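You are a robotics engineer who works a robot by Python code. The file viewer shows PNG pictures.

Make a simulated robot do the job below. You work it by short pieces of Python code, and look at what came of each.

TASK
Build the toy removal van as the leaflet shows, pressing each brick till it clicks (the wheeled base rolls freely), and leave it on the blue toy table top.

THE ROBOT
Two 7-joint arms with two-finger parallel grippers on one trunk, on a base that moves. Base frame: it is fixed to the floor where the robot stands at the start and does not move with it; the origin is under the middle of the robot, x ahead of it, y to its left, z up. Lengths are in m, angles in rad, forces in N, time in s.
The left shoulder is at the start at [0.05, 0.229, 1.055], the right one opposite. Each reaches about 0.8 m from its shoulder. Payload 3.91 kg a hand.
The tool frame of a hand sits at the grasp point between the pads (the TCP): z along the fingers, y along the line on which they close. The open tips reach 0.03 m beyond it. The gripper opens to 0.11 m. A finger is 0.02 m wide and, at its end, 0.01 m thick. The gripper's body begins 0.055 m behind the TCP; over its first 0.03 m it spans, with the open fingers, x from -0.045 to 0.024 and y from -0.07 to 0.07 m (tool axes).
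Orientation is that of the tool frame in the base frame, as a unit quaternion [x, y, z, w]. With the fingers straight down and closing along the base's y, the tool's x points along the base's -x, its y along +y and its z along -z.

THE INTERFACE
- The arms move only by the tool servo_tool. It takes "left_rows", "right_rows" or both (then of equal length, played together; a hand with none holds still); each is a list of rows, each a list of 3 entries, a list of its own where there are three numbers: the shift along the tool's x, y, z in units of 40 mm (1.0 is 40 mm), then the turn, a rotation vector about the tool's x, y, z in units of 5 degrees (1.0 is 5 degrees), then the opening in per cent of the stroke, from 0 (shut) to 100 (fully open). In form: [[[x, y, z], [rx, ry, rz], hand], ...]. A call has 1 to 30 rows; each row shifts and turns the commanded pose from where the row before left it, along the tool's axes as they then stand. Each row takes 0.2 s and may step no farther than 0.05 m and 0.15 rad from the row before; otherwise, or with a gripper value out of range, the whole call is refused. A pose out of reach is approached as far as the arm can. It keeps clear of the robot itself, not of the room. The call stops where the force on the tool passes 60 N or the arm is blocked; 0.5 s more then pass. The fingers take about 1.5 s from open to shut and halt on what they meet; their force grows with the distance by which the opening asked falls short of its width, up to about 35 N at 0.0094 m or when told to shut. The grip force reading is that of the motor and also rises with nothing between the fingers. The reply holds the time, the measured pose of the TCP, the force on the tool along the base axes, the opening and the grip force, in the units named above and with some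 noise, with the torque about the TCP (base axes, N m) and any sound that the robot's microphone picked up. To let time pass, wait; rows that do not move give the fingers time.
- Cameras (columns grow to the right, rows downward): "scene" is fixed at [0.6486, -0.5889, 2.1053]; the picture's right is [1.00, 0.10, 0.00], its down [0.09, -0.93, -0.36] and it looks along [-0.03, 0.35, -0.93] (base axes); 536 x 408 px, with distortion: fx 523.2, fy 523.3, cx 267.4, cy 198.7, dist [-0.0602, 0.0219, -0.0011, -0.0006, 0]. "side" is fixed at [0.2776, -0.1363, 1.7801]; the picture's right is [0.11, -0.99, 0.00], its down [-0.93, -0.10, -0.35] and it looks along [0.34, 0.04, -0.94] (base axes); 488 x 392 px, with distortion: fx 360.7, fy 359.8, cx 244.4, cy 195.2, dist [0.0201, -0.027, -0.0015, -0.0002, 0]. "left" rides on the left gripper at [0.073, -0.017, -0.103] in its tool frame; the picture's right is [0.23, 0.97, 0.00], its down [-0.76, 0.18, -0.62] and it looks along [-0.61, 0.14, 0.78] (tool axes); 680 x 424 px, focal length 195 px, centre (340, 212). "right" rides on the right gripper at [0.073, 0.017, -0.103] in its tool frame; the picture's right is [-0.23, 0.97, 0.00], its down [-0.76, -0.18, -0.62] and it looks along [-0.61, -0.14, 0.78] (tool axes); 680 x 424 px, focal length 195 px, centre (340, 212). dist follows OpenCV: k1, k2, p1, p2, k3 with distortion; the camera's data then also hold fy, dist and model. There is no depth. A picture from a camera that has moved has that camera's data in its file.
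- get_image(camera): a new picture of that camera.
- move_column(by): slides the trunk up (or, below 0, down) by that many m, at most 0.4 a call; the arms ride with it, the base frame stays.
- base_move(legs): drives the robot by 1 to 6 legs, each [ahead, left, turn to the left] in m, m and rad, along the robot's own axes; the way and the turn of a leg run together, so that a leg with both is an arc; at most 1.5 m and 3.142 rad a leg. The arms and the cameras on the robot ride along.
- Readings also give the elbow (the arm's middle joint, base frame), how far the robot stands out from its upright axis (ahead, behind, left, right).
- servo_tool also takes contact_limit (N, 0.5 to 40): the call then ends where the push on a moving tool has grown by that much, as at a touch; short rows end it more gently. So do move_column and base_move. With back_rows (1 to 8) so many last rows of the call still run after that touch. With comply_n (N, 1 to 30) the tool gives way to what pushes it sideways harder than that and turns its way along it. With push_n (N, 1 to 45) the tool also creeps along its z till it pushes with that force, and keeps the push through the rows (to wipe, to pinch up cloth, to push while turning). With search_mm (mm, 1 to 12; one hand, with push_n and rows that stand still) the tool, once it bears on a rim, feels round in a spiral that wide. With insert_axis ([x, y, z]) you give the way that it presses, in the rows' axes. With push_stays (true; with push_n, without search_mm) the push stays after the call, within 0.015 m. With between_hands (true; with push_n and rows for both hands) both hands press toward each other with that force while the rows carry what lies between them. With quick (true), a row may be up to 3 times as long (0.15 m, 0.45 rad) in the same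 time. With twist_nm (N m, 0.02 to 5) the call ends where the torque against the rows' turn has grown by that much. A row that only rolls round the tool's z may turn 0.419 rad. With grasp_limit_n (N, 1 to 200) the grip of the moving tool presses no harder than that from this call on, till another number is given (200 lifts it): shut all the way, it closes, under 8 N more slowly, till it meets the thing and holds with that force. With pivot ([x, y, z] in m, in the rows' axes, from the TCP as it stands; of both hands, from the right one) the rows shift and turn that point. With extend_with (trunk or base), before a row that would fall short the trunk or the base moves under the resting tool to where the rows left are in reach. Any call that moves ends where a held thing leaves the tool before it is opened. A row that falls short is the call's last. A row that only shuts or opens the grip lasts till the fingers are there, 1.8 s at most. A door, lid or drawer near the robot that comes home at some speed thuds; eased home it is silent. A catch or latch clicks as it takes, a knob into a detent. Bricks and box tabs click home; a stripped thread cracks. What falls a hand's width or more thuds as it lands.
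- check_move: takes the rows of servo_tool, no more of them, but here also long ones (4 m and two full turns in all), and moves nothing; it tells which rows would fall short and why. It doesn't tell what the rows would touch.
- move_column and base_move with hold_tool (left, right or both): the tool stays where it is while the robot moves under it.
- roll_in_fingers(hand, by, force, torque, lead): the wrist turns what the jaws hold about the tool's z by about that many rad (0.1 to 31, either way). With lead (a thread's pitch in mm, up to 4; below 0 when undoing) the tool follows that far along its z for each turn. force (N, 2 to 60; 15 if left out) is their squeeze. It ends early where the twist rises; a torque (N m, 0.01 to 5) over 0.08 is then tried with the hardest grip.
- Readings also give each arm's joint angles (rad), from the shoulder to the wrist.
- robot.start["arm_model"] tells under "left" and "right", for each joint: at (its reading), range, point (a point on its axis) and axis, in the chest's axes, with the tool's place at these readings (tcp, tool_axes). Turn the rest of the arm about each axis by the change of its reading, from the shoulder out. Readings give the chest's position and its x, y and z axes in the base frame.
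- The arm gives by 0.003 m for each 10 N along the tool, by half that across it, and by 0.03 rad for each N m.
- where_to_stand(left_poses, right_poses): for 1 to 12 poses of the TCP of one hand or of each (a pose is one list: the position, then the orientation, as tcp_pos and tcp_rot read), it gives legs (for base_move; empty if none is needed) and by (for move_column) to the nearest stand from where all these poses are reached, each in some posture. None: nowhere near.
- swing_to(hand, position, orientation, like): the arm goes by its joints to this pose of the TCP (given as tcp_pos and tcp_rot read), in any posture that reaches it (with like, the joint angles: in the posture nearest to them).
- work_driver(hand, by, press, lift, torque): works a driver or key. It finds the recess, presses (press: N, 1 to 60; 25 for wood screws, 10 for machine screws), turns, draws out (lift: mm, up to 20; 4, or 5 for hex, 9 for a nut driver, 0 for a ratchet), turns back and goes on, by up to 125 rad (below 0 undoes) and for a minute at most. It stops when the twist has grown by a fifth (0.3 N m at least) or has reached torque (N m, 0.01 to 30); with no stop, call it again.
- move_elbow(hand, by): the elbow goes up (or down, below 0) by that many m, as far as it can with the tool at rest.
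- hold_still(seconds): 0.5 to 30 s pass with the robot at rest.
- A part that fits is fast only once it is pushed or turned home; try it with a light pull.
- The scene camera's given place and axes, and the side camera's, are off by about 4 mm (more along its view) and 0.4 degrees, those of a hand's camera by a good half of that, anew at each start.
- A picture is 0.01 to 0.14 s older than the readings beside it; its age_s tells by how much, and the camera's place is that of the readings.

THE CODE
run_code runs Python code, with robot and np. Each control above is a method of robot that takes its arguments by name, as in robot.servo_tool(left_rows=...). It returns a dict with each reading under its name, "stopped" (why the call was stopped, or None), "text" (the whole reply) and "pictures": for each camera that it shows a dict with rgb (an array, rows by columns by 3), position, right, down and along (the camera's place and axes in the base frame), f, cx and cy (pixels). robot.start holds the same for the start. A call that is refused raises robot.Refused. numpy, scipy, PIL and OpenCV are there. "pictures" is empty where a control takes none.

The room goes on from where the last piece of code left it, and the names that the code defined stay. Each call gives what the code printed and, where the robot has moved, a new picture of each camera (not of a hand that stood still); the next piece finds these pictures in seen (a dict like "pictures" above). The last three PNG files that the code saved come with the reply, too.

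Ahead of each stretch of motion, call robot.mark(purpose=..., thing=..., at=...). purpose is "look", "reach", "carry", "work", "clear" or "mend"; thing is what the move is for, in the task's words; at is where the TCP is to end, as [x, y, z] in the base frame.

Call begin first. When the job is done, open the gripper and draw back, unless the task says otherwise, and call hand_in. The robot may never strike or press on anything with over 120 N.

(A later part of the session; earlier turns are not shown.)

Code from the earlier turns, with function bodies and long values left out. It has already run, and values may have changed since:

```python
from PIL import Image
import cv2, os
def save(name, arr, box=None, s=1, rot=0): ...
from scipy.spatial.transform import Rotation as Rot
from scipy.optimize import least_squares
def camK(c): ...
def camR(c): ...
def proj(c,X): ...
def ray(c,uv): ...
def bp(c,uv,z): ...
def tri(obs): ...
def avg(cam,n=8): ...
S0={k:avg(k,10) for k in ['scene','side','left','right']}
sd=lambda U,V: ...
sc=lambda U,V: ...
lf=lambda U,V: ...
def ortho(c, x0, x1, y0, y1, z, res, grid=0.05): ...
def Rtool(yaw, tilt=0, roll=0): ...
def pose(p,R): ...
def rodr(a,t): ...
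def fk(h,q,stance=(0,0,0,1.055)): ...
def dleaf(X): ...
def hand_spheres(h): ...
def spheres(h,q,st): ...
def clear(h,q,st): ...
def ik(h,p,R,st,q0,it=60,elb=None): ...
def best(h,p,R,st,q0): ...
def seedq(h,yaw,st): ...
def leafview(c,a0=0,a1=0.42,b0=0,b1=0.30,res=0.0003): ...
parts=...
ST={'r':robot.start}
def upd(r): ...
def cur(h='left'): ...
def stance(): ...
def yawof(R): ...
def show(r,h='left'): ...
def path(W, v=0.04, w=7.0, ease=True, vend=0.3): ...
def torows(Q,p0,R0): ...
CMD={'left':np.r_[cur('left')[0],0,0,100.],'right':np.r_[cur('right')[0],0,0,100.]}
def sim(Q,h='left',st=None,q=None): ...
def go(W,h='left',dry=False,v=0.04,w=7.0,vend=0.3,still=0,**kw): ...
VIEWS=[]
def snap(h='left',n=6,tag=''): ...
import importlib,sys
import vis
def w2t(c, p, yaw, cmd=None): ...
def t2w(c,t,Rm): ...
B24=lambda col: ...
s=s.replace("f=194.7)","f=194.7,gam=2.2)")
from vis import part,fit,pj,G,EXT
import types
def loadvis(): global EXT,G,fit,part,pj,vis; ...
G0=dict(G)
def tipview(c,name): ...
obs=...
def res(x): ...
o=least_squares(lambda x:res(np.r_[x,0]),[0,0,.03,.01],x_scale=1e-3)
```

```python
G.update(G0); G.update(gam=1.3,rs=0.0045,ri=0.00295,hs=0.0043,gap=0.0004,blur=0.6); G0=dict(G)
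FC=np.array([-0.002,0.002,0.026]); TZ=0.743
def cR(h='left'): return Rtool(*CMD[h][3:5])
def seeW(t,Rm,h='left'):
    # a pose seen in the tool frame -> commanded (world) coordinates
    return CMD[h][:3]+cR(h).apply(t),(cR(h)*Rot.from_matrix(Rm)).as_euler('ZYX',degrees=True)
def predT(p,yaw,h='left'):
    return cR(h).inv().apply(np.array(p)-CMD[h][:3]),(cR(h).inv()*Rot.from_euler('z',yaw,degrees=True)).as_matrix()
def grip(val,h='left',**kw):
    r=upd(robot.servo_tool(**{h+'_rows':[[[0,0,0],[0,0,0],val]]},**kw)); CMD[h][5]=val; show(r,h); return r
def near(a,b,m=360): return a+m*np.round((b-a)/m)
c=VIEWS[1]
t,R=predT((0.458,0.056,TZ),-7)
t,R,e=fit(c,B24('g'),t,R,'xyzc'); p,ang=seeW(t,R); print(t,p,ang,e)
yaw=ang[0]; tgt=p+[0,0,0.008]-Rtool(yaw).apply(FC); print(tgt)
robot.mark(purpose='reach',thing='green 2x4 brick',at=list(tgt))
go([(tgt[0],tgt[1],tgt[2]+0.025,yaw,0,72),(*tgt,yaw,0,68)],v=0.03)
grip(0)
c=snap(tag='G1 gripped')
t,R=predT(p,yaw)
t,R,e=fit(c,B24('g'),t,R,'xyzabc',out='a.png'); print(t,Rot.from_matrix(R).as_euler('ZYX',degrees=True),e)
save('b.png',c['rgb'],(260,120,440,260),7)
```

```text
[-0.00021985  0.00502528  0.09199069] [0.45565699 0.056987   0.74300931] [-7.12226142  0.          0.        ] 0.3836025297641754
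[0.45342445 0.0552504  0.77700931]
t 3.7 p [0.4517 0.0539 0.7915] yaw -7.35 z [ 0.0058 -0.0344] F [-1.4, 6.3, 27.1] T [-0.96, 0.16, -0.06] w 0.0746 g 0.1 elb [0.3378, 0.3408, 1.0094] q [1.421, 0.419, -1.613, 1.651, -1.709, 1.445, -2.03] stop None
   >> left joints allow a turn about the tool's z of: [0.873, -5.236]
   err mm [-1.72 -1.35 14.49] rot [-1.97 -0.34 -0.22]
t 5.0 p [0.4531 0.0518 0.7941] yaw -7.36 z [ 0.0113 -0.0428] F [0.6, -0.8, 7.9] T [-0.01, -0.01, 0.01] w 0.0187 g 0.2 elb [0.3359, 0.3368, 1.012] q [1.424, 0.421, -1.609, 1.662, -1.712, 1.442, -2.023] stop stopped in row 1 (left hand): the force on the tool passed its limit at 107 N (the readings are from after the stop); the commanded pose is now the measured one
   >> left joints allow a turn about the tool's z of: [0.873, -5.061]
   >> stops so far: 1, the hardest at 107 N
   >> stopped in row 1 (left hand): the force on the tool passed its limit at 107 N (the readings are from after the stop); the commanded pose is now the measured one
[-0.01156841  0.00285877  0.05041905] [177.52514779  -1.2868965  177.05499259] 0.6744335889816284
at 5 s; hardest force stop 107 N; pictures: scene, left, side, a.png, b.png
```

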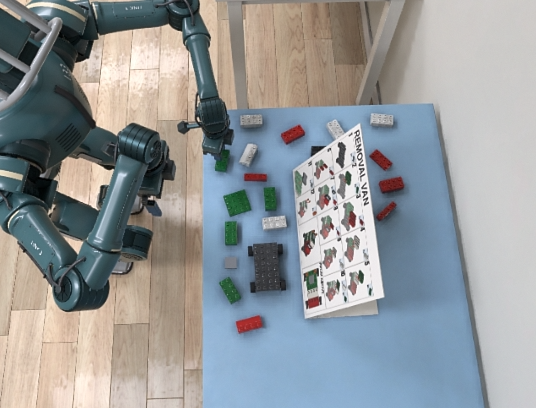

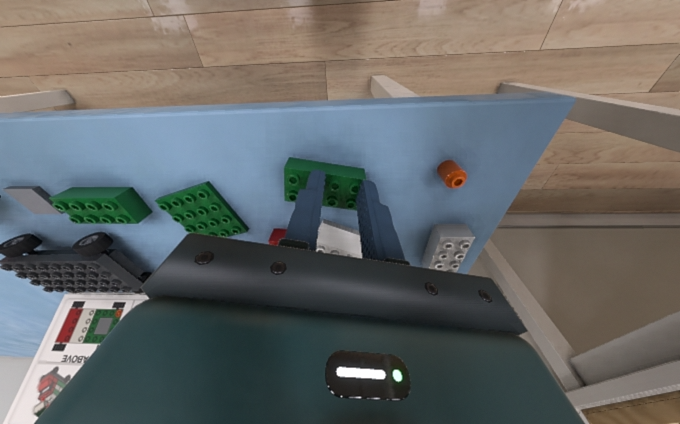

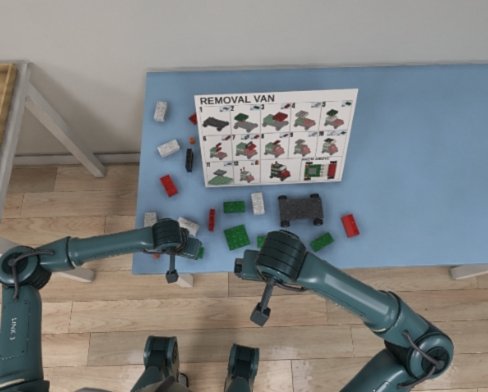

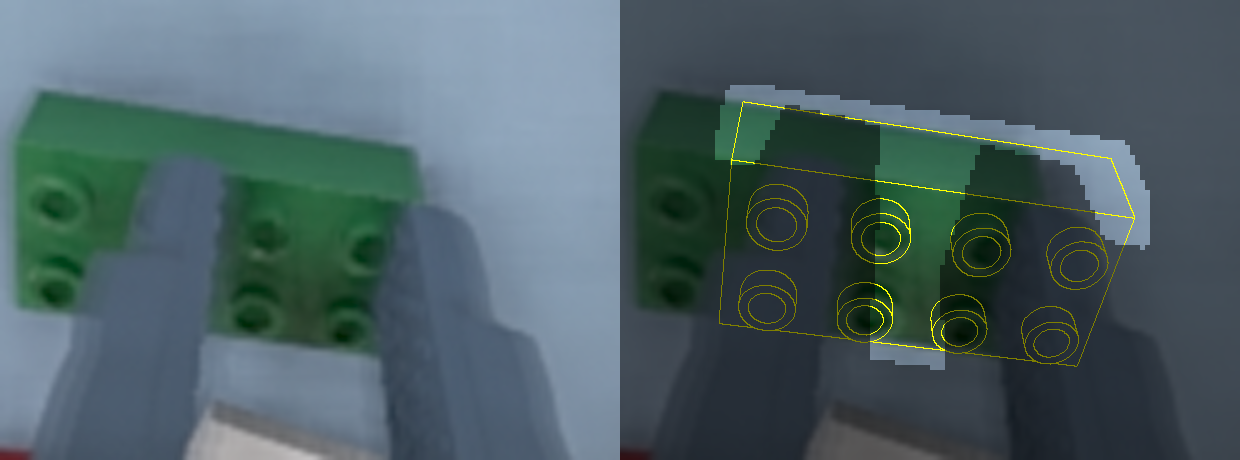

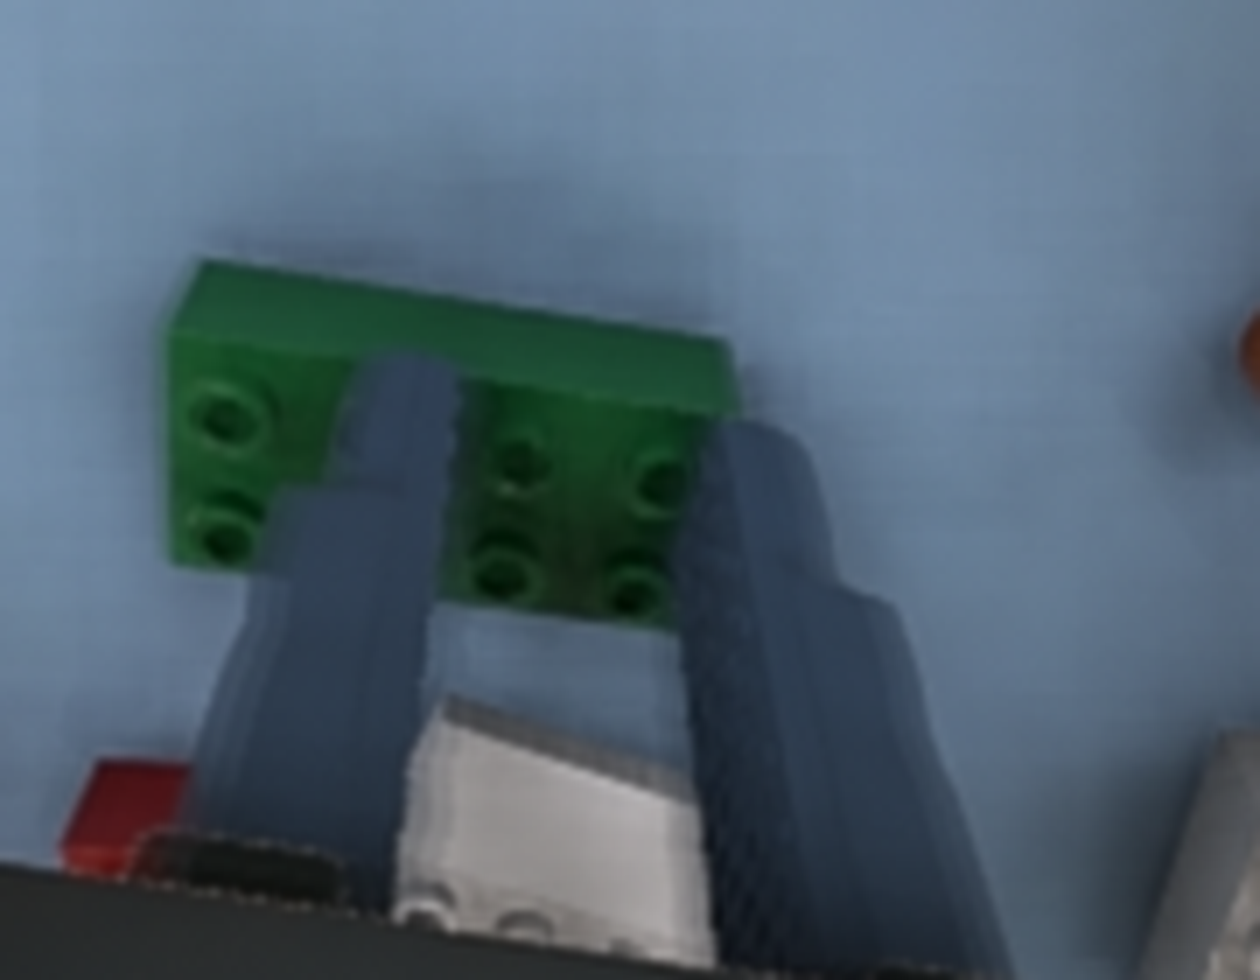

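```python
c=VIEWS[-1]
print(c['position'],c['tcp'])
t,R=w2t(c,(0.463,0.036,TZ),-8)
t,R,e=fit(c,B24('g'),t,R,'xyzc',out='a.png'); print('G1',t2w(c,t,R),t,e)
t,R=w2t(c,(0.518,-0.178,TZ),7.5)
t,R,e=fit(c,B24('g'),t,R,'xyzc'); print('G3',t2w(c,t,R),t,e)
s1=avg('scene',4); s2=avg('side',4)
Image.fromarray(np.hstack([cv2.resize(x['rgb'][100:200,195:275],None,fx=8,fy=8,interpolation=cv2.INTER_CUBIC) for x in (S0['scene'],s1)])).save('b.png')
Q=path([np.r_[0.455,0.052,0.835,-5,0,75],(tgt[0],tgt[1],tgt[2]+0.025,yaw,0,72),(*tgt,yaw,0,68)],0.03); print(np.round(Q,4)); print(torows(Q,Q[0,:3],Rtool(-5)))
print(ST['r']['text'])
```

```text
[0.37646667 0.04851667 0.89655   ] [0.4531 0.0518 0.7941]
G1 (array([0.4654, 0.0374, 0.7433]), array([-2.31,  0.  ,  0.  ])) [-0.01315688 -0.01058284  0.05154035] 0.36302632093429565
G3 (array([ 0.5179, -0.1773,  0.7429]), array([7.73, 0.  , 0.  ])) [-0.09261891 -0.21662801  0.06165804] 0.4336943030357361
[[ 4.55000e-01  5.20000e-02  8.35000e-01 -5.00000e+00  0.00000e+00
   7.50000e+01]
 [ 4.54200e-01  5.37000e-02  8.23500e-01 -6.08960e+00  0.00000e+00
   7.42162e+01]
 [ 4.53400e-01  5.52000e-02  8.04300e-01 -7.10840e+00  0.00000e+00
   7.22634e+01]
 [ 4.53400e-01  5.53000e-02  7.87500e-01 -7.12230e+00  0.00000e+00
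   6.98980e+01]
 [ 4.53400e-01  5.53000e-02  7.77000e-01 -7.12230e+00  0.00000e+00
   6.80000e+01]]
[[[0.02378226846713606, 0.03979940100707322, 0.2877443543632647], [0.0, 0.0, 0.21792323487251047], 74.21618945002258], [[0.022939048254712102, 0.036781266104079516, 0.4804640349936107], [0.0, 0.0, 0.20374940742051512], 72.26336632579216], [[0.0003218168920826703, 0.0004961432460249542, 0.4182916011826465], [0.0, 0.0, 0.002779641092573814], 69.89798769432475], [[0.0, 0.0, 0.2632673841006184], [0.0, 0.0, 0.0], 68.0]]
time: 5.0
left_tcp_pos: [0.4531, 0.0518, 0.7941]
left_tcp_rot: [0.064, 0.998, -0.021, 0.007]
left_wrist_force: [0.6, -0.8, 7.9]
left_mean force: [-0.2, -1.38, 27.04]
left_torque: [-0.01, -0.01, 0.01]
left_width: 0.0187
left_grip_force: 0.2
left_joint angles: [1.424, 0.421, -1.609, 1.662, -1.712, 1.442, -2.023]
left_elbow: [0.3359, 0.3368, 1.012]
right_tcp_pos: [0.3767, -0.178, 1.0711]
right_tcp_rot: [0.0, 1.0, 0.0, 0.0]
right_wrist_force: [0.4, 0.1, -0.3]
right_mean force: [-0.25, 0.04, 0.0]
right_torque: [0.03, -0.01, -0.02]
right_width: 0.11
right_grip_force: 0.0
right_joint angles: [1.843, 0.754, -1.208, 1.89, -1.176, 2.011, -1.878]
right_elbow: [0.278, -0.4267, 1.1262]
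left joints allow a turn about the tool's z of: [0.873, -5.061]
trunk travel left (down, up): [-0.275, 0.228]
robot x, y, heading: [-0.0012, -0.0016, -0.001]
stands out: [0.499, 0.295, 0.394, 0.496]
chest position: [-0.0008, -0.0005, 1.0545]
chest axes: [[1.0, -0.0002, 0.0006], [0.0002, 1.0, 0.0003], [-0.0006, -0.0003, 1.0]]
stops so far: 1, the hardest at 107 N
stopped in row 1 (left hand): the force on the tool passed its limit at 107 N (the readings are from after the stop); the commanded pose is now the measured one
at 5 s; pictures: a.png, b.png
```

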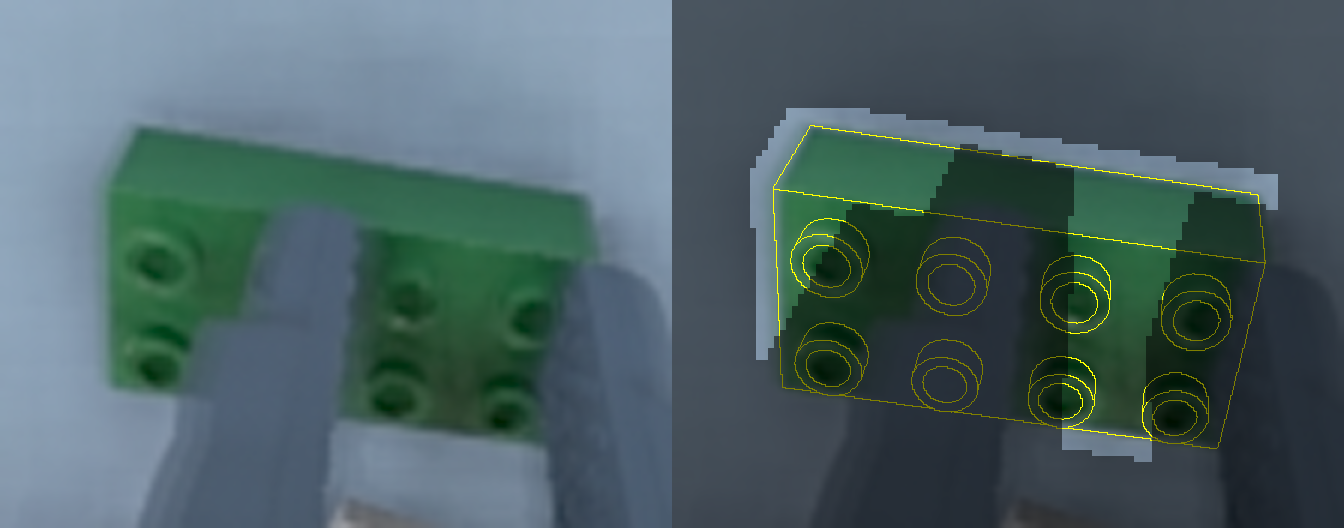

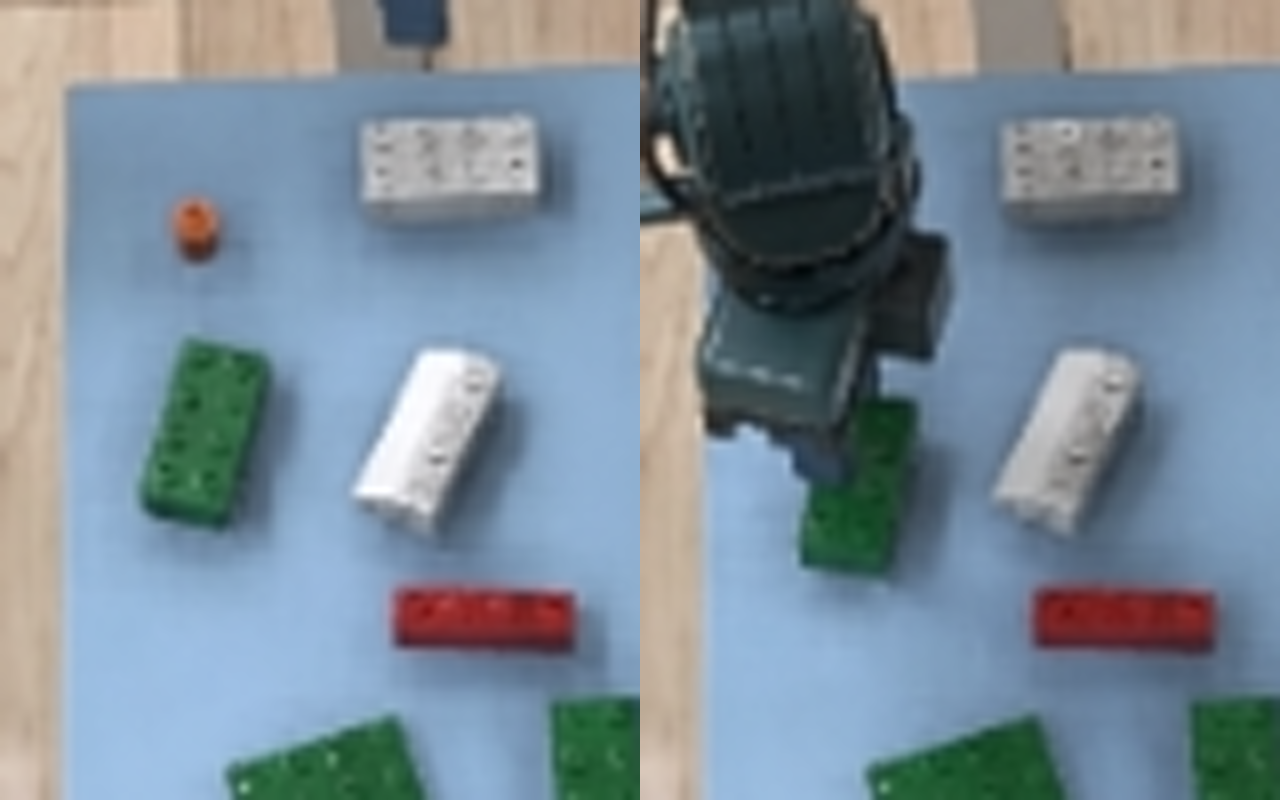

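```python
ROFF={'left':Rot.identity(),'right':Rot.identity()}   # commanded rotation = ROFF*Rtool(yaw,tilt)
def cR(h='left'): return ROFF[h]*Rtool(*CMD[h][3:5])
def resync(h='left',rot=True,pos=True):
    p,R=cur(h)
    if pos: CMD[h][:3]=p
    if rot:
        CMD[h][3]=near(yawof(R),CMD[h][3]); ROFF[h]=R*Rtool(*CMD[h][3:5]).inv()
def mkrows(Q,h):
    rows=[];p,R=Q[0,:3],cR(h); off=ROFF[h].as_rotvec(); n=len(Q)-1
    for i,q in enumerate(Q[1:]):
        R1=Rot.from_rotvec(off*(1-(i+1)/n))*Rtool(q[3],q[4]); d=R.inv().apply(q[:3]-p)/0.04; w=np.degrees((R.inv()*R1).as_rotvec())/5
        rows.append([[float(x) for x in d],[float(x) for x in w],float(q[5])]); p,R=q[:3],R1
    return rows
class Halt(Exception): pass
def go(W,h='left',dry=False,v=0.04,w=7.0,vend=0.3,still=0,op=None,opat=0.0,ok=False,ease=True,**kw):
    # W: waypoints (x,y,z,yaw[,tilt]); op: one new opening, ordered at the share opat of the rows
    W=[list(x)+[0]*(5-len(x))+[0] for x in W]
    Q=path([np.r_[CMD[h][:5],0]]+W,v,w,ease=ease,vend=vend); Q[:,5]=CMD[h][5]
    if op is not None: Q[1+min(int(opat*(len(Q)-1)),len(Q)-2):,5]=op
    rows=mkrows(Q,h)+[[[0,0,0],[0,0,0],float(Q[-1,5])]]*still
    if dry:
        print(len(rows),'rows; model',sim(Q,h))
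        if len(rows)<=30: print(robot.check_move(**{h+'_rows':rows})['text'])
        return Q
    while rows:
        n=len(rows) if len(rows)<=30 else min(30,len(rows)-4)
        r=upd(robot.servo_tool(**{h+'_rows':rows[:n]},**kw)); rows=rows[n:]
        if r['stopped']: break
    CMD[h]=Q[-1].copy(); ROFF[h]=Rot.identity(); show(r,h)
    print('   err mm',np.round((cur(h)[0]-CMD[h][:3])*1000,2),'rot',np.round(np.degrees((cur(h)[1]*cR(h).inv()).as_rotvec()),2))
    if r['stopped']:
        resync(h)
        if not ok: raise Halt(r['stopped'])
    elif not ok and (np.linalg.norm(r[h+'_wrist_force'])>5 or np.linalg.norm(cur(h)[0]-CMD[h][:3])>0.006): raise Halt('force or lag')
    return r
resync(); CMD['left'][5]=17
FC=np.array([-0.0025,0.002,0.028])
robot.mark(purpose='mend',thing='green 2x4 brick',at=[0.463,0.036,0.81])
go([(0.4531,0.0518,0.806,-7),(0.463,0.036,0.815,-2.3)],v=0.02,op=80,opat=0.4)
c=snap(tag='G1 hover 2')
t,R=predT((0.465,0.037,TZ),-2.3)
t,R,e=fit(c,B24('g'),t,R,'xyzc',out='a.png'); print(t,seeW(t,R),e)
t2,R2,e=fit(c,B24('g'),t,R,'xyzabc',coarse=False); print(t2,seeW(t2,R2),e)
tipview(c,'b.png')
```

```text
t 6.3 p [0.4634 0.0372 0.8136] yaw -2.29 z [-0.0018  0.01  ] F [0.0, 0.0, 0.0] T [-0.01, 0.0, 0.01] w 0.0876 g 0.1 elb [0.3486, 0.3094, 1.0237] q [1.466, 0.337, -1.595, 1.573, -1.67, 1.52, -1.943] stop None
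   >> left joints allow a turn about the tool's z of: [1.047, -5.061]
   >> stops so far: 1, the hardest at 107 N
   err mm [ 0.4  1.2 -1.4] rot [0.58 0.1  0.01]
[-0.00158818  0.00108846  0.07076149] (array([0.46463059, 0.03702385, 0.74423851]), array([-3.18306345,  0.        ,  0.        ])) 0.36011332273483276
[-0.00176404  0.00096246  0.07053457] (array([0.46480124, 0.03689089, 0.74446543]), array([-3.31743572, -1.07886199, -0.32710325])) 0.3352602422237396
[257 143] [[283.01720133 156.00710375]
 [281.66761933 180.20569043]]
[367 166] [[397.74002745 180.98516052]
 [387.9547155  201.46635451]]
at 6 s; pictures: scene, left, side, a.png, b.png
```

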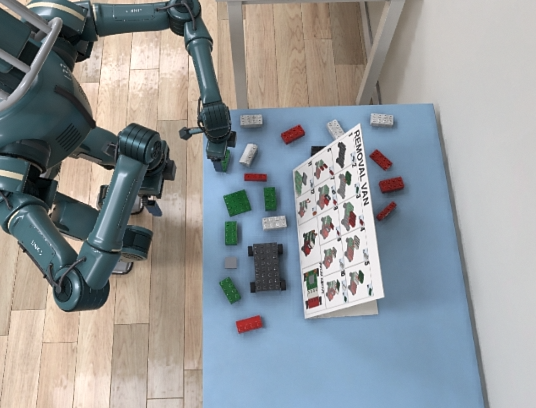

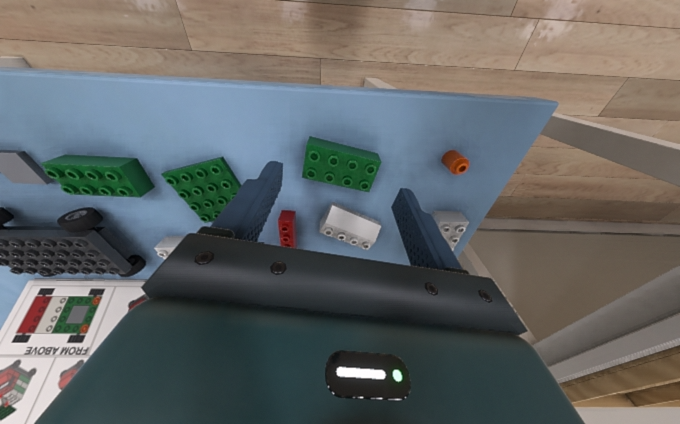

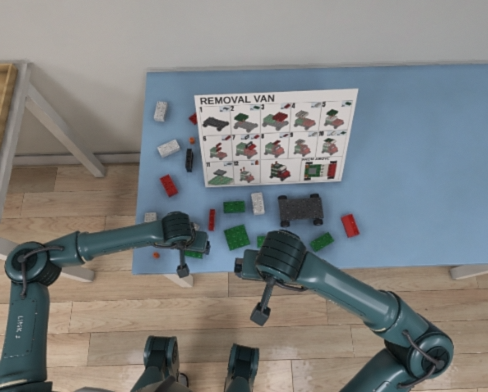

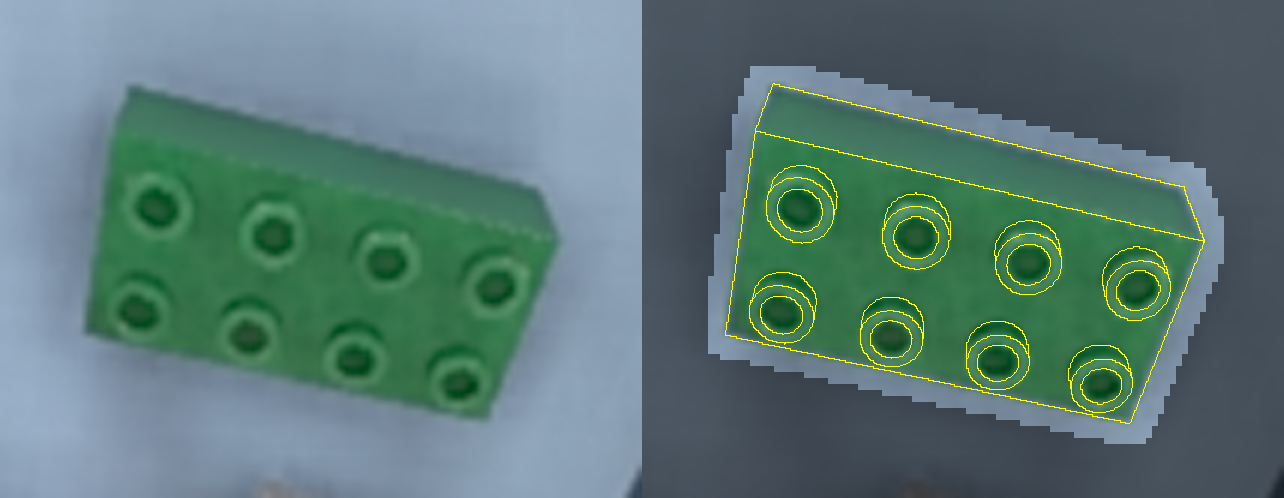

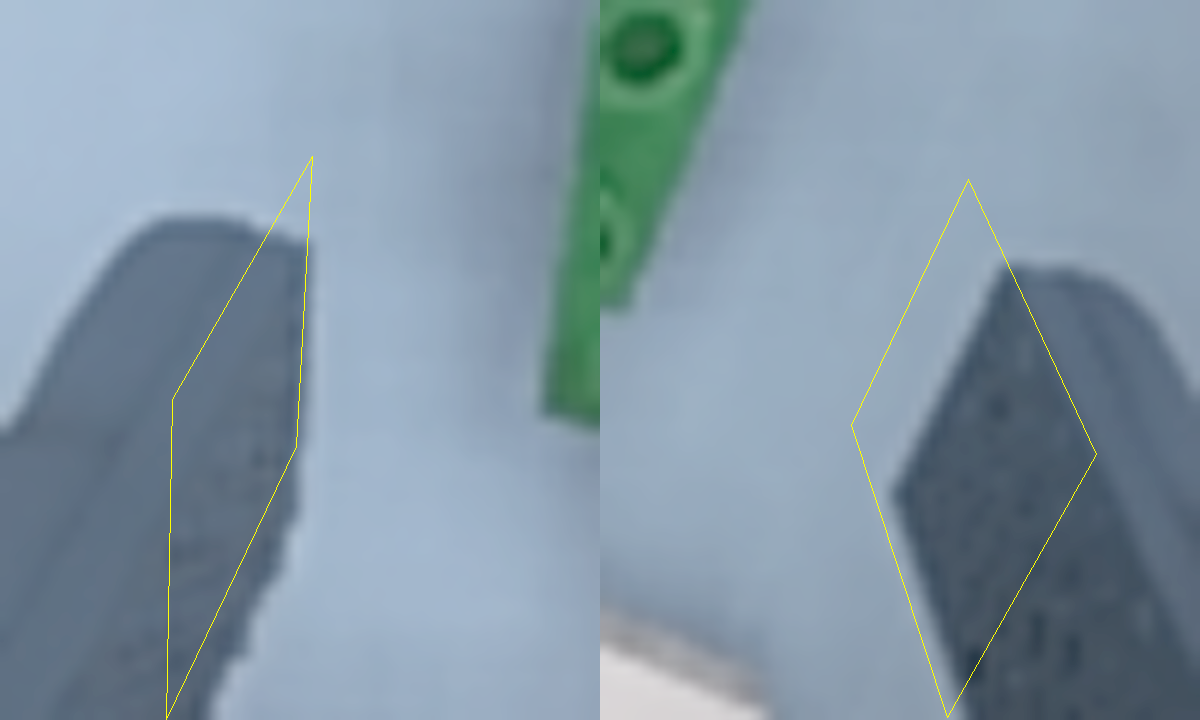

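```python
resync(pos=False)
p,ang=seeW(t,R); yaw=ang[0]
tgt=p+[0,0,0.0075]-Rtool(yaw).apply(FC); print(tgt,yaw)
robot.mark(purpose='reach',thing='green 2x4 brick',at=list(tgt))
r=go([(*tgt,yaw)],v=0.02,contact_limit=4,ease=False)
c=snap(tag='G1 down')
t,R=predT(p,yaw)
t,R,e=fit(c,B24('g'),t,R,'xyzc',out='a.png'); print(t,seeW(t,R),e)
```

```text
[0.46189623 0.03587568 0.77974953] -3.173920588262555
t 8.2 p [0.4625 0.0378 0.7776] yaw -3.32 z [-0.0001 -0.002 ] F [0.3, -0.7, -0.4] T [-0.01, 0.02, 0.03] w 0.0876 g 0.0 elb [0.3457, 0.3138, 1.0074] q [1.407, 0.337, -1.63, 1.553, -1.723, 1.454, -1.969] stop None
   >> left joints allow a turn about the tool's z of: [1.047, -5.061]
   >> stops so far: 1, the hardest at 107 N
   err mm [ 0.6   1.92 -2.15] rot [-0.11  0.   -0.15]
[-0.00143629  0.00016042  0.03459158] (array([0.4633392 , 0.03595633, 0.74515796]), array([-3.35319422,  0.        ,  0.        ])) 0.5137880444526672
at 8 s; pictures: scene, left, side, a.png
```

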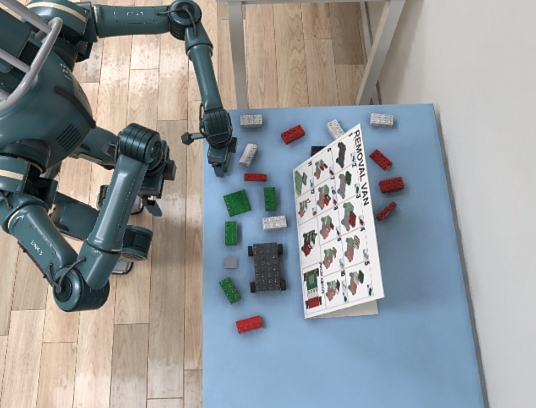

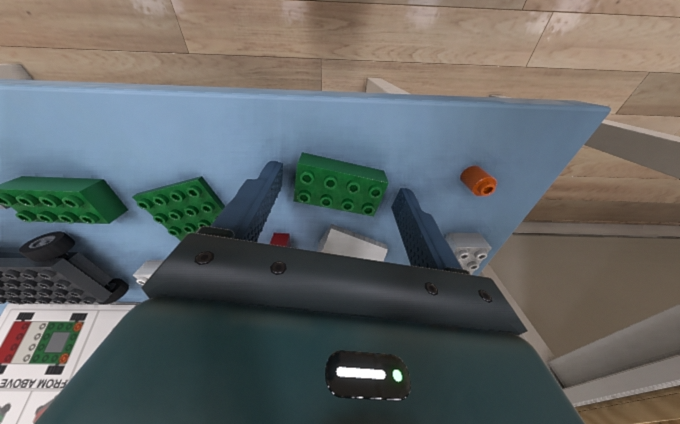

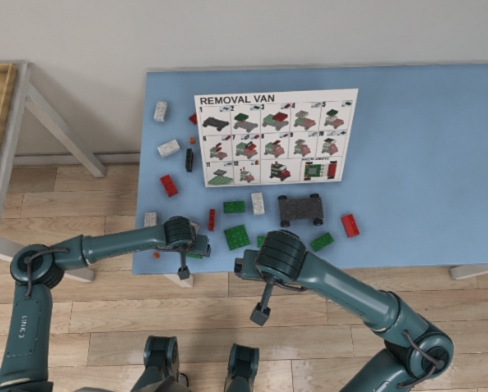

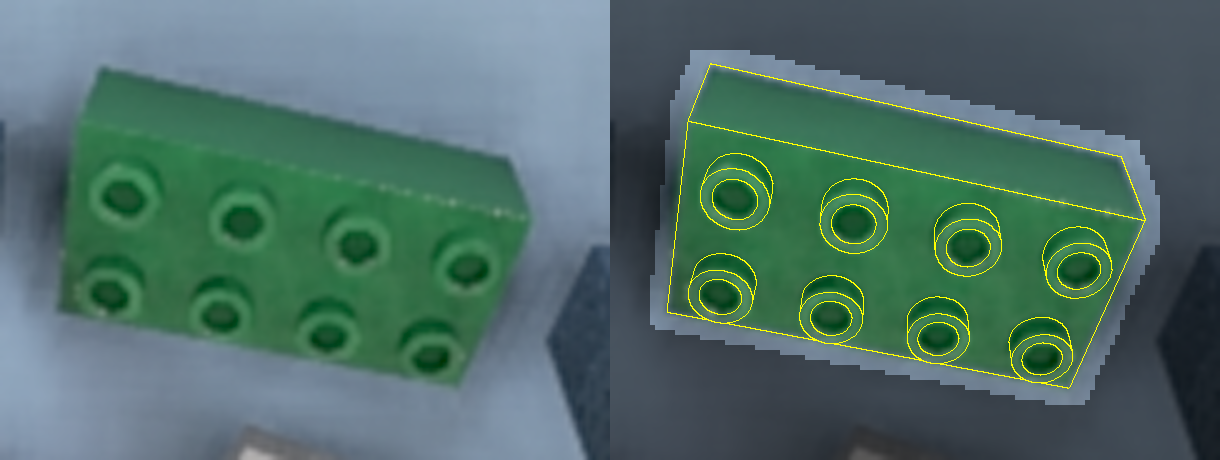

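```python
grip(0)
c=snap(tag='G1 gripped')
t,R,e=fit(c,B24('g'),t+[0,0.002,0],R,'xyzabc',out='a.png'); print(t,Rot.from_matrix(R).as_euler('ZYX',degrees=True),e)
HOLD=(t,R)
save('b.png',c['rgb'],(260,120,440,260),7)
```

```text
t 9.4 p [0.4625 0.0377 0.7776] yaw -3.32 z [-0.0001 -0.002 ] F [0.8, -0.1, -0.4] T [0.04, -0.03, -0.02] w 0.0623 g 34.4 elb [0.3457, 0.3138, 1.0074] q [1.407, 0.337, -1.63, 1.553, -1.723, 1.454, -1.969] stop None
   >> left joints allow a turn about the tool's z of: [1.047, -5.061]
   >> stops so far: 1, the hardest at 107 N
[-0.00180319  0.00207062  0.0348388 ] [ 179.74133081    1.14696658 -179.78727557] 0.38798099756240845
at 9 s; pictures: scene, left, side, a.png, b.png
```

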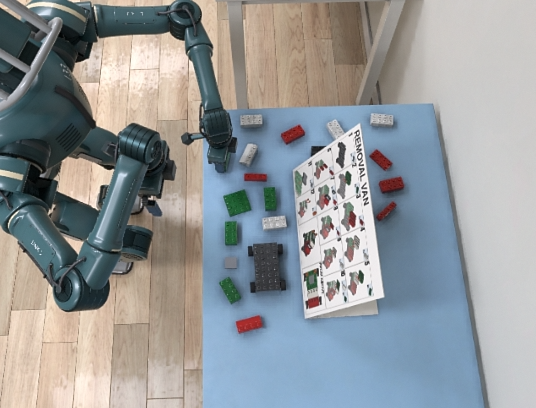

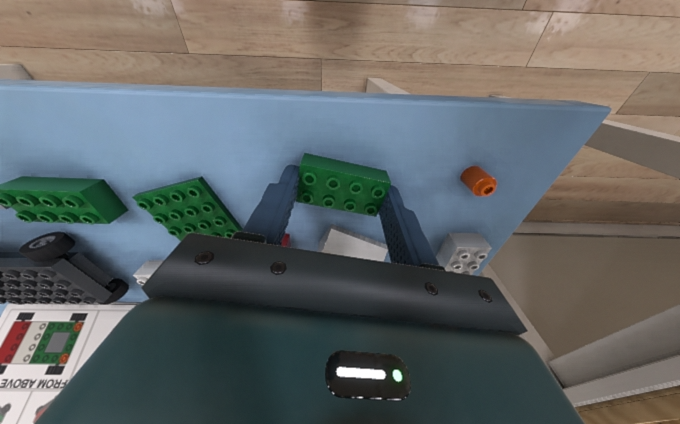

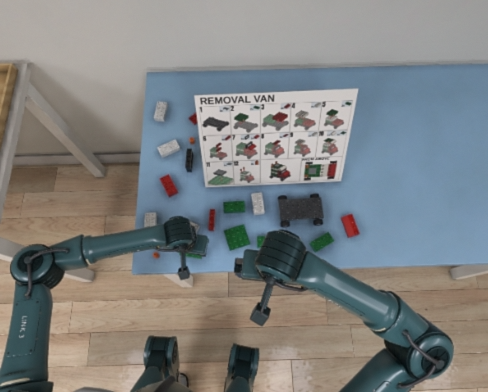

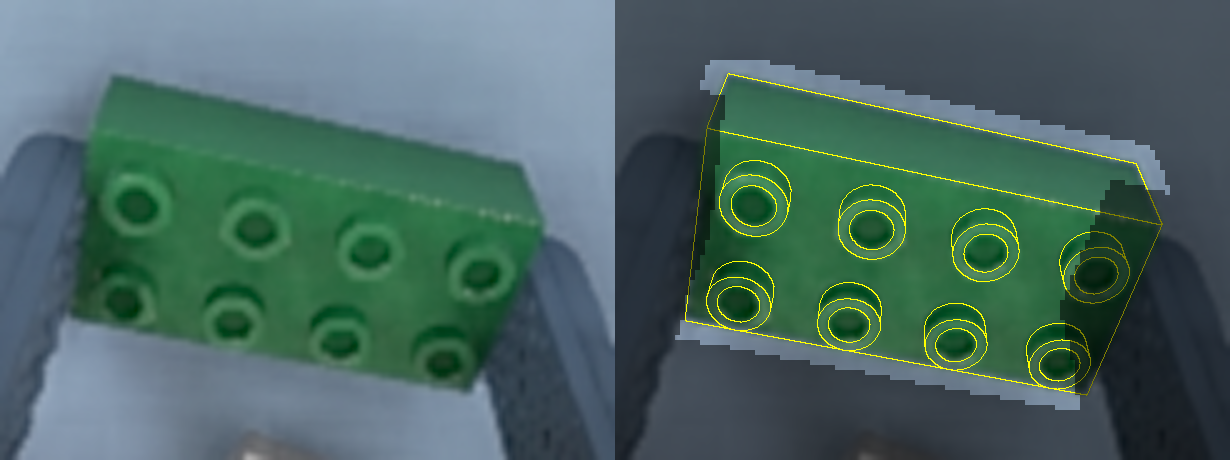

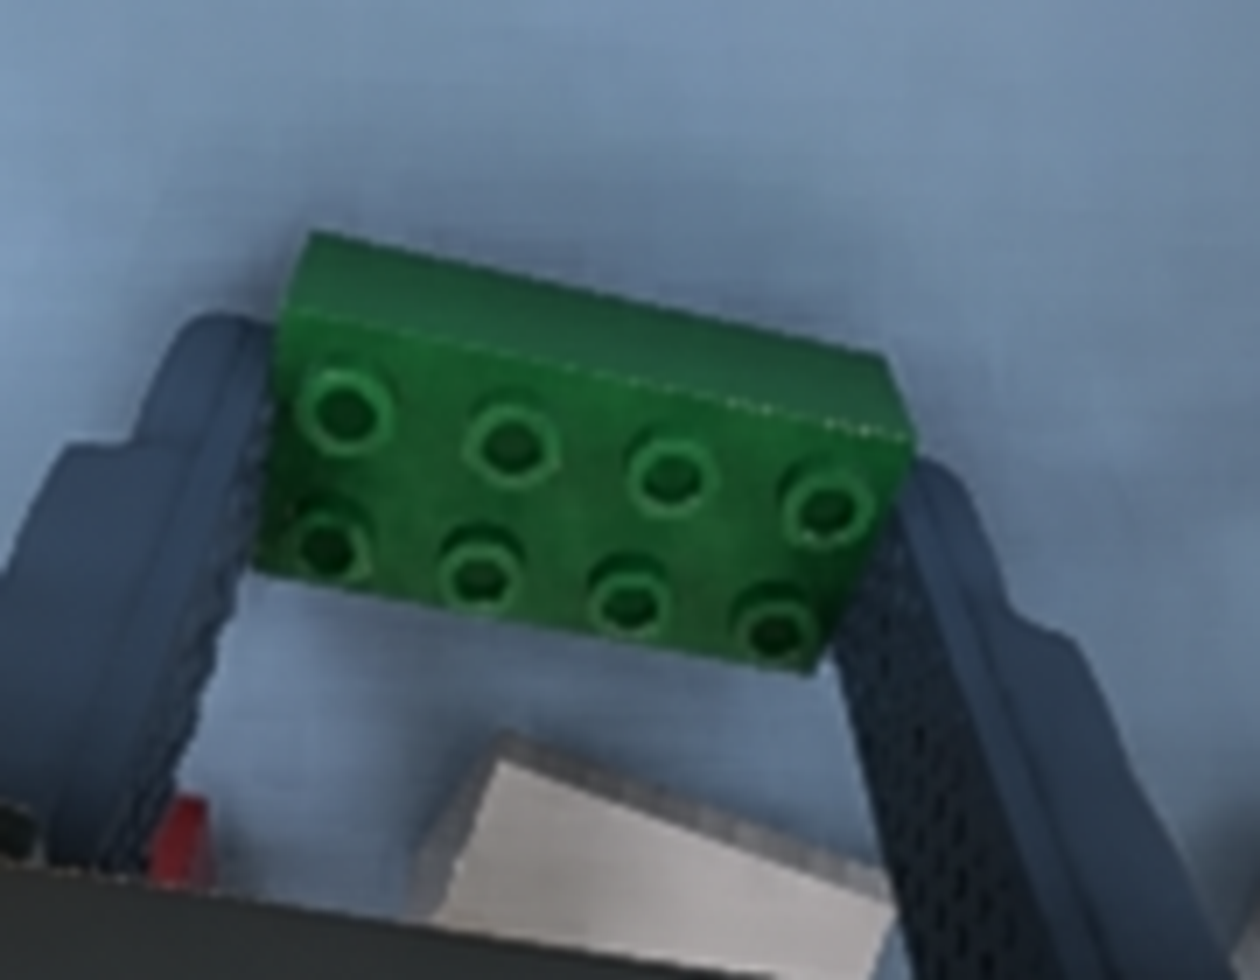

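```python
def camT(c):
    # tool pose from the camera's own data (nominal mount)
    h=c['hand']; Rw=camR(c).T@EXT[h][1]; return np.array(c['position'])-Rw@EXT[h][0],Rot.from_matrix(Rw)
for vi in range(len(VIEWS)):
    c=VIEWS[vi]; c2=dict(c); c2['tcp'],c2['R']=camT(c)
    print(c['tag'],np.round((c2['tcp']-c['tcp'])*1000,2),np.round(np.degrees((c2['R']*c['R'].inv()).as_rotvec()),2))
    if vi in (3,4):
        for cc in (c,c2):
            t,R=w2t(cc,(0.4646,0.038,TZ),-3.2); t,R,e=fit(c,B24('g'),t,R,'xyzc'); print('   G1',t2w(cc,t,R))
def legto(x,y,th):
    x0,y0,t0=ST['r']['robot x, y, heading']; d=th-t0; c,s=np.cos(t0),np.sin(t0)
    loc=np.array([[c,s],[-s,c]])@np.array([x-x0,y-y0])
    V=np.eye(2) if abs(d)<1e-4 else np.array([[np.sin(d),-(1-np.cos(d))],[1-np.cos(d),np.sin(d)]])/d
    a=np.linalg.solve(V,loc); return [float(a[0]),float(a[1]),float(d)]
robot.mark(purpose='carry',thing='green 2x4 brick',at=[0.575,-0.28,0.89])
r=upd(robot.move_column(by=0.11)); show(r)
if not r['stopped']:
    r=upd(robot.base_move(legs=[legto(0.15,-0.11,np.radians(-25))])); show(r); print(r['robot x, y, heading'],r['chest position'],r['chest axes'],r['right_tcp_pos'])
resync()
c=snap(tag='after base')
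```

```text
start [-1.39 -1.33  0.67] [-0.05  0.12  0.01]
G1 hover [ 0.85  2.62 -0.32] [ 0.04 -0.13 -0.01]
G1 gripped [-0.68 -0.13  0.23] [ 0.21 -0.12 -0.27]
G1 hover 2 [ 1.13 -0.74  0.04] [-0.12  0.03 -0.17]
   G1 (array([0.4648, 0.0387, 0.743 ]), array([-3.39,  0.  ,  0.  ]))
   G1 (array([0.466 , 0.0379, 0.743 ]), array([-3.52,  0.  ,  0.  ]))
G1 down [ 1.54 -0.75  0.57] [ 0.13  0.02 -0.09]
   G1 (array([0.464 , 0.0378, 0.743 ]), array([-3.44,  0.  ,  0.  ]))
   G1 (array([0.4655, 0.0371, 0.7436]), array([-3.6,  0. ,  0. ]))
G1 gripped [ 1.44 -0.77  0.47] [ 0.12  0.02 -0.09]
t 11.3 p [0.4636 0.039  0.8873] yaw -3.32 z [-0.0001 -0.002 ] F [-0.3, 0.8, -0.5] T [0.0, 0.0, 0.0] w 0.0623 g 34.5 elb [0.3442, 0.3127, 1.1141] q [1.408, 0.337, -1.634, 1.555, -1.721, 1.452, -1.969] stop None
   >> stops so far: 1, the hardest at 107 N
t 13.1 p [ 0.5882 -0.2681  0.8882] yaw -28.24 z [ 0.0015 -0.0024] F [0.4, -0.3, 0.0] T [-0.07, 0.01, 0.0] w 0.0623 g 34.7 elb [0.5987, 0.0305, 1.1149] q [1.41, 0.339, -1.634, 1.557, -1.721, 1.452, -1.969] stop None
   >> stops so far: 1, the hardest at 107 N
[0.1519, -0.1077, -0.434] [0.1516, -0.1082, 1.1654] [[0.9069, -0.4212, 0.0005], [0.4212, 0.9069, -0.0003], [-0.0003, 0.0005, 1.0]] [0.4199, -0.4282, 1.1803]
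at 13 s; pictures: scene, right, left, side
```

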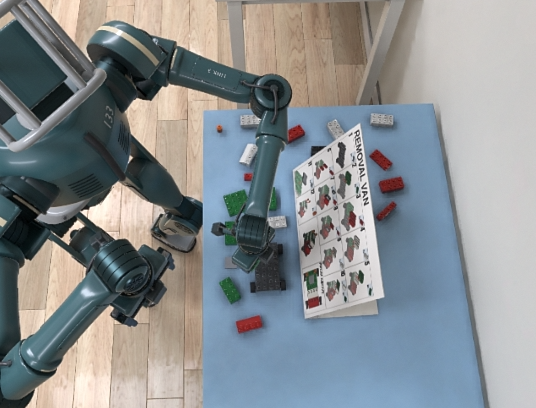

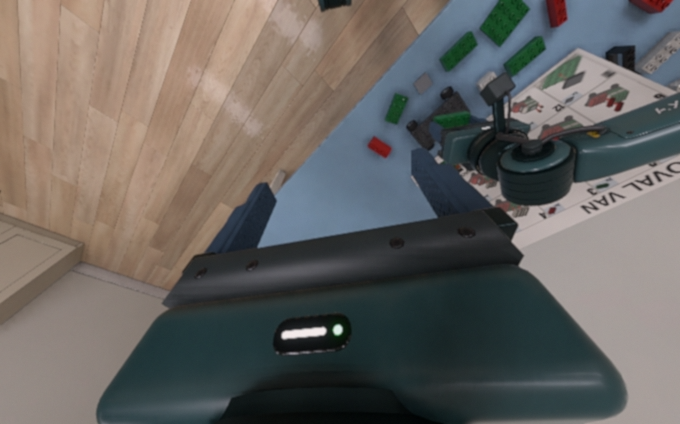

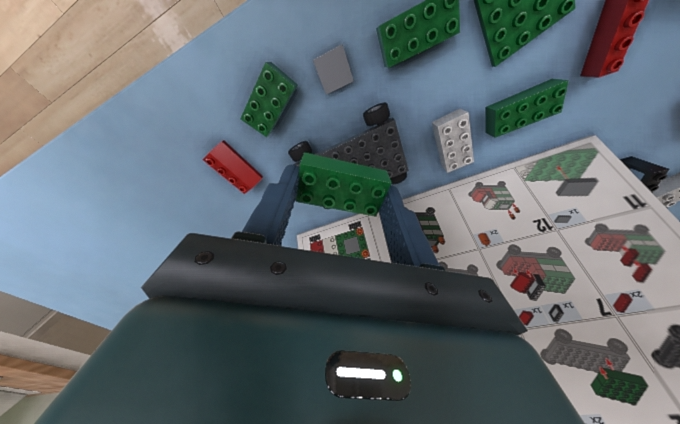

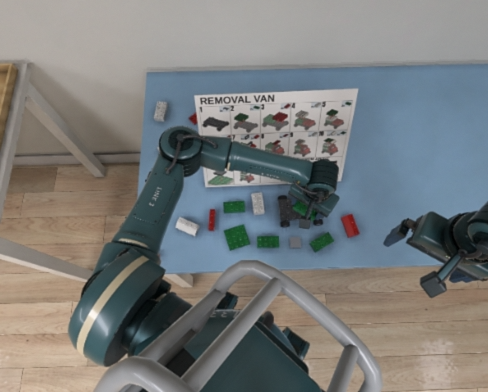

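```python
c=VIEWS[-1]
Image.fromarray(leafview(c)).save('a.png')
def bake(c):  # use edge coordinates as the fit does
    return c
BASE=[part('brick',4,8,1,'k',(0,0,-0.0192))]
t,R=w2t(c,(0.62,-0.262,0.776),9)
held=[(B24('g'),)+HOLD]
t,R,e=fit(c,BASE,t,R,'xyzc',front=held,out='b.png'); print(t2w(c,t,R),e)
save('c.png',(255*(c['rgb']/255)**.6).astype(np.uint8),(270,90,430,200),9)
c0=VIEWS[0]
t,R=w2t(c0,(0.62,-0.262,0.776),9)
t,R,e=fit(c0,BASE,t,R,'xyzc'); print(t2w(c0,t,R),e)
```

```text
(array([ 0.6215, -0.2646,  0.7759]), array([10.,  0.,  0.])) 0.7565091252326965
(array([ 0.6146, -0.2545,  0.7743]), array([10.29,  0.  ,  0.  ])) 0.9499979019165039
at 13 s; pictures: a.png, b.png, c.png
```

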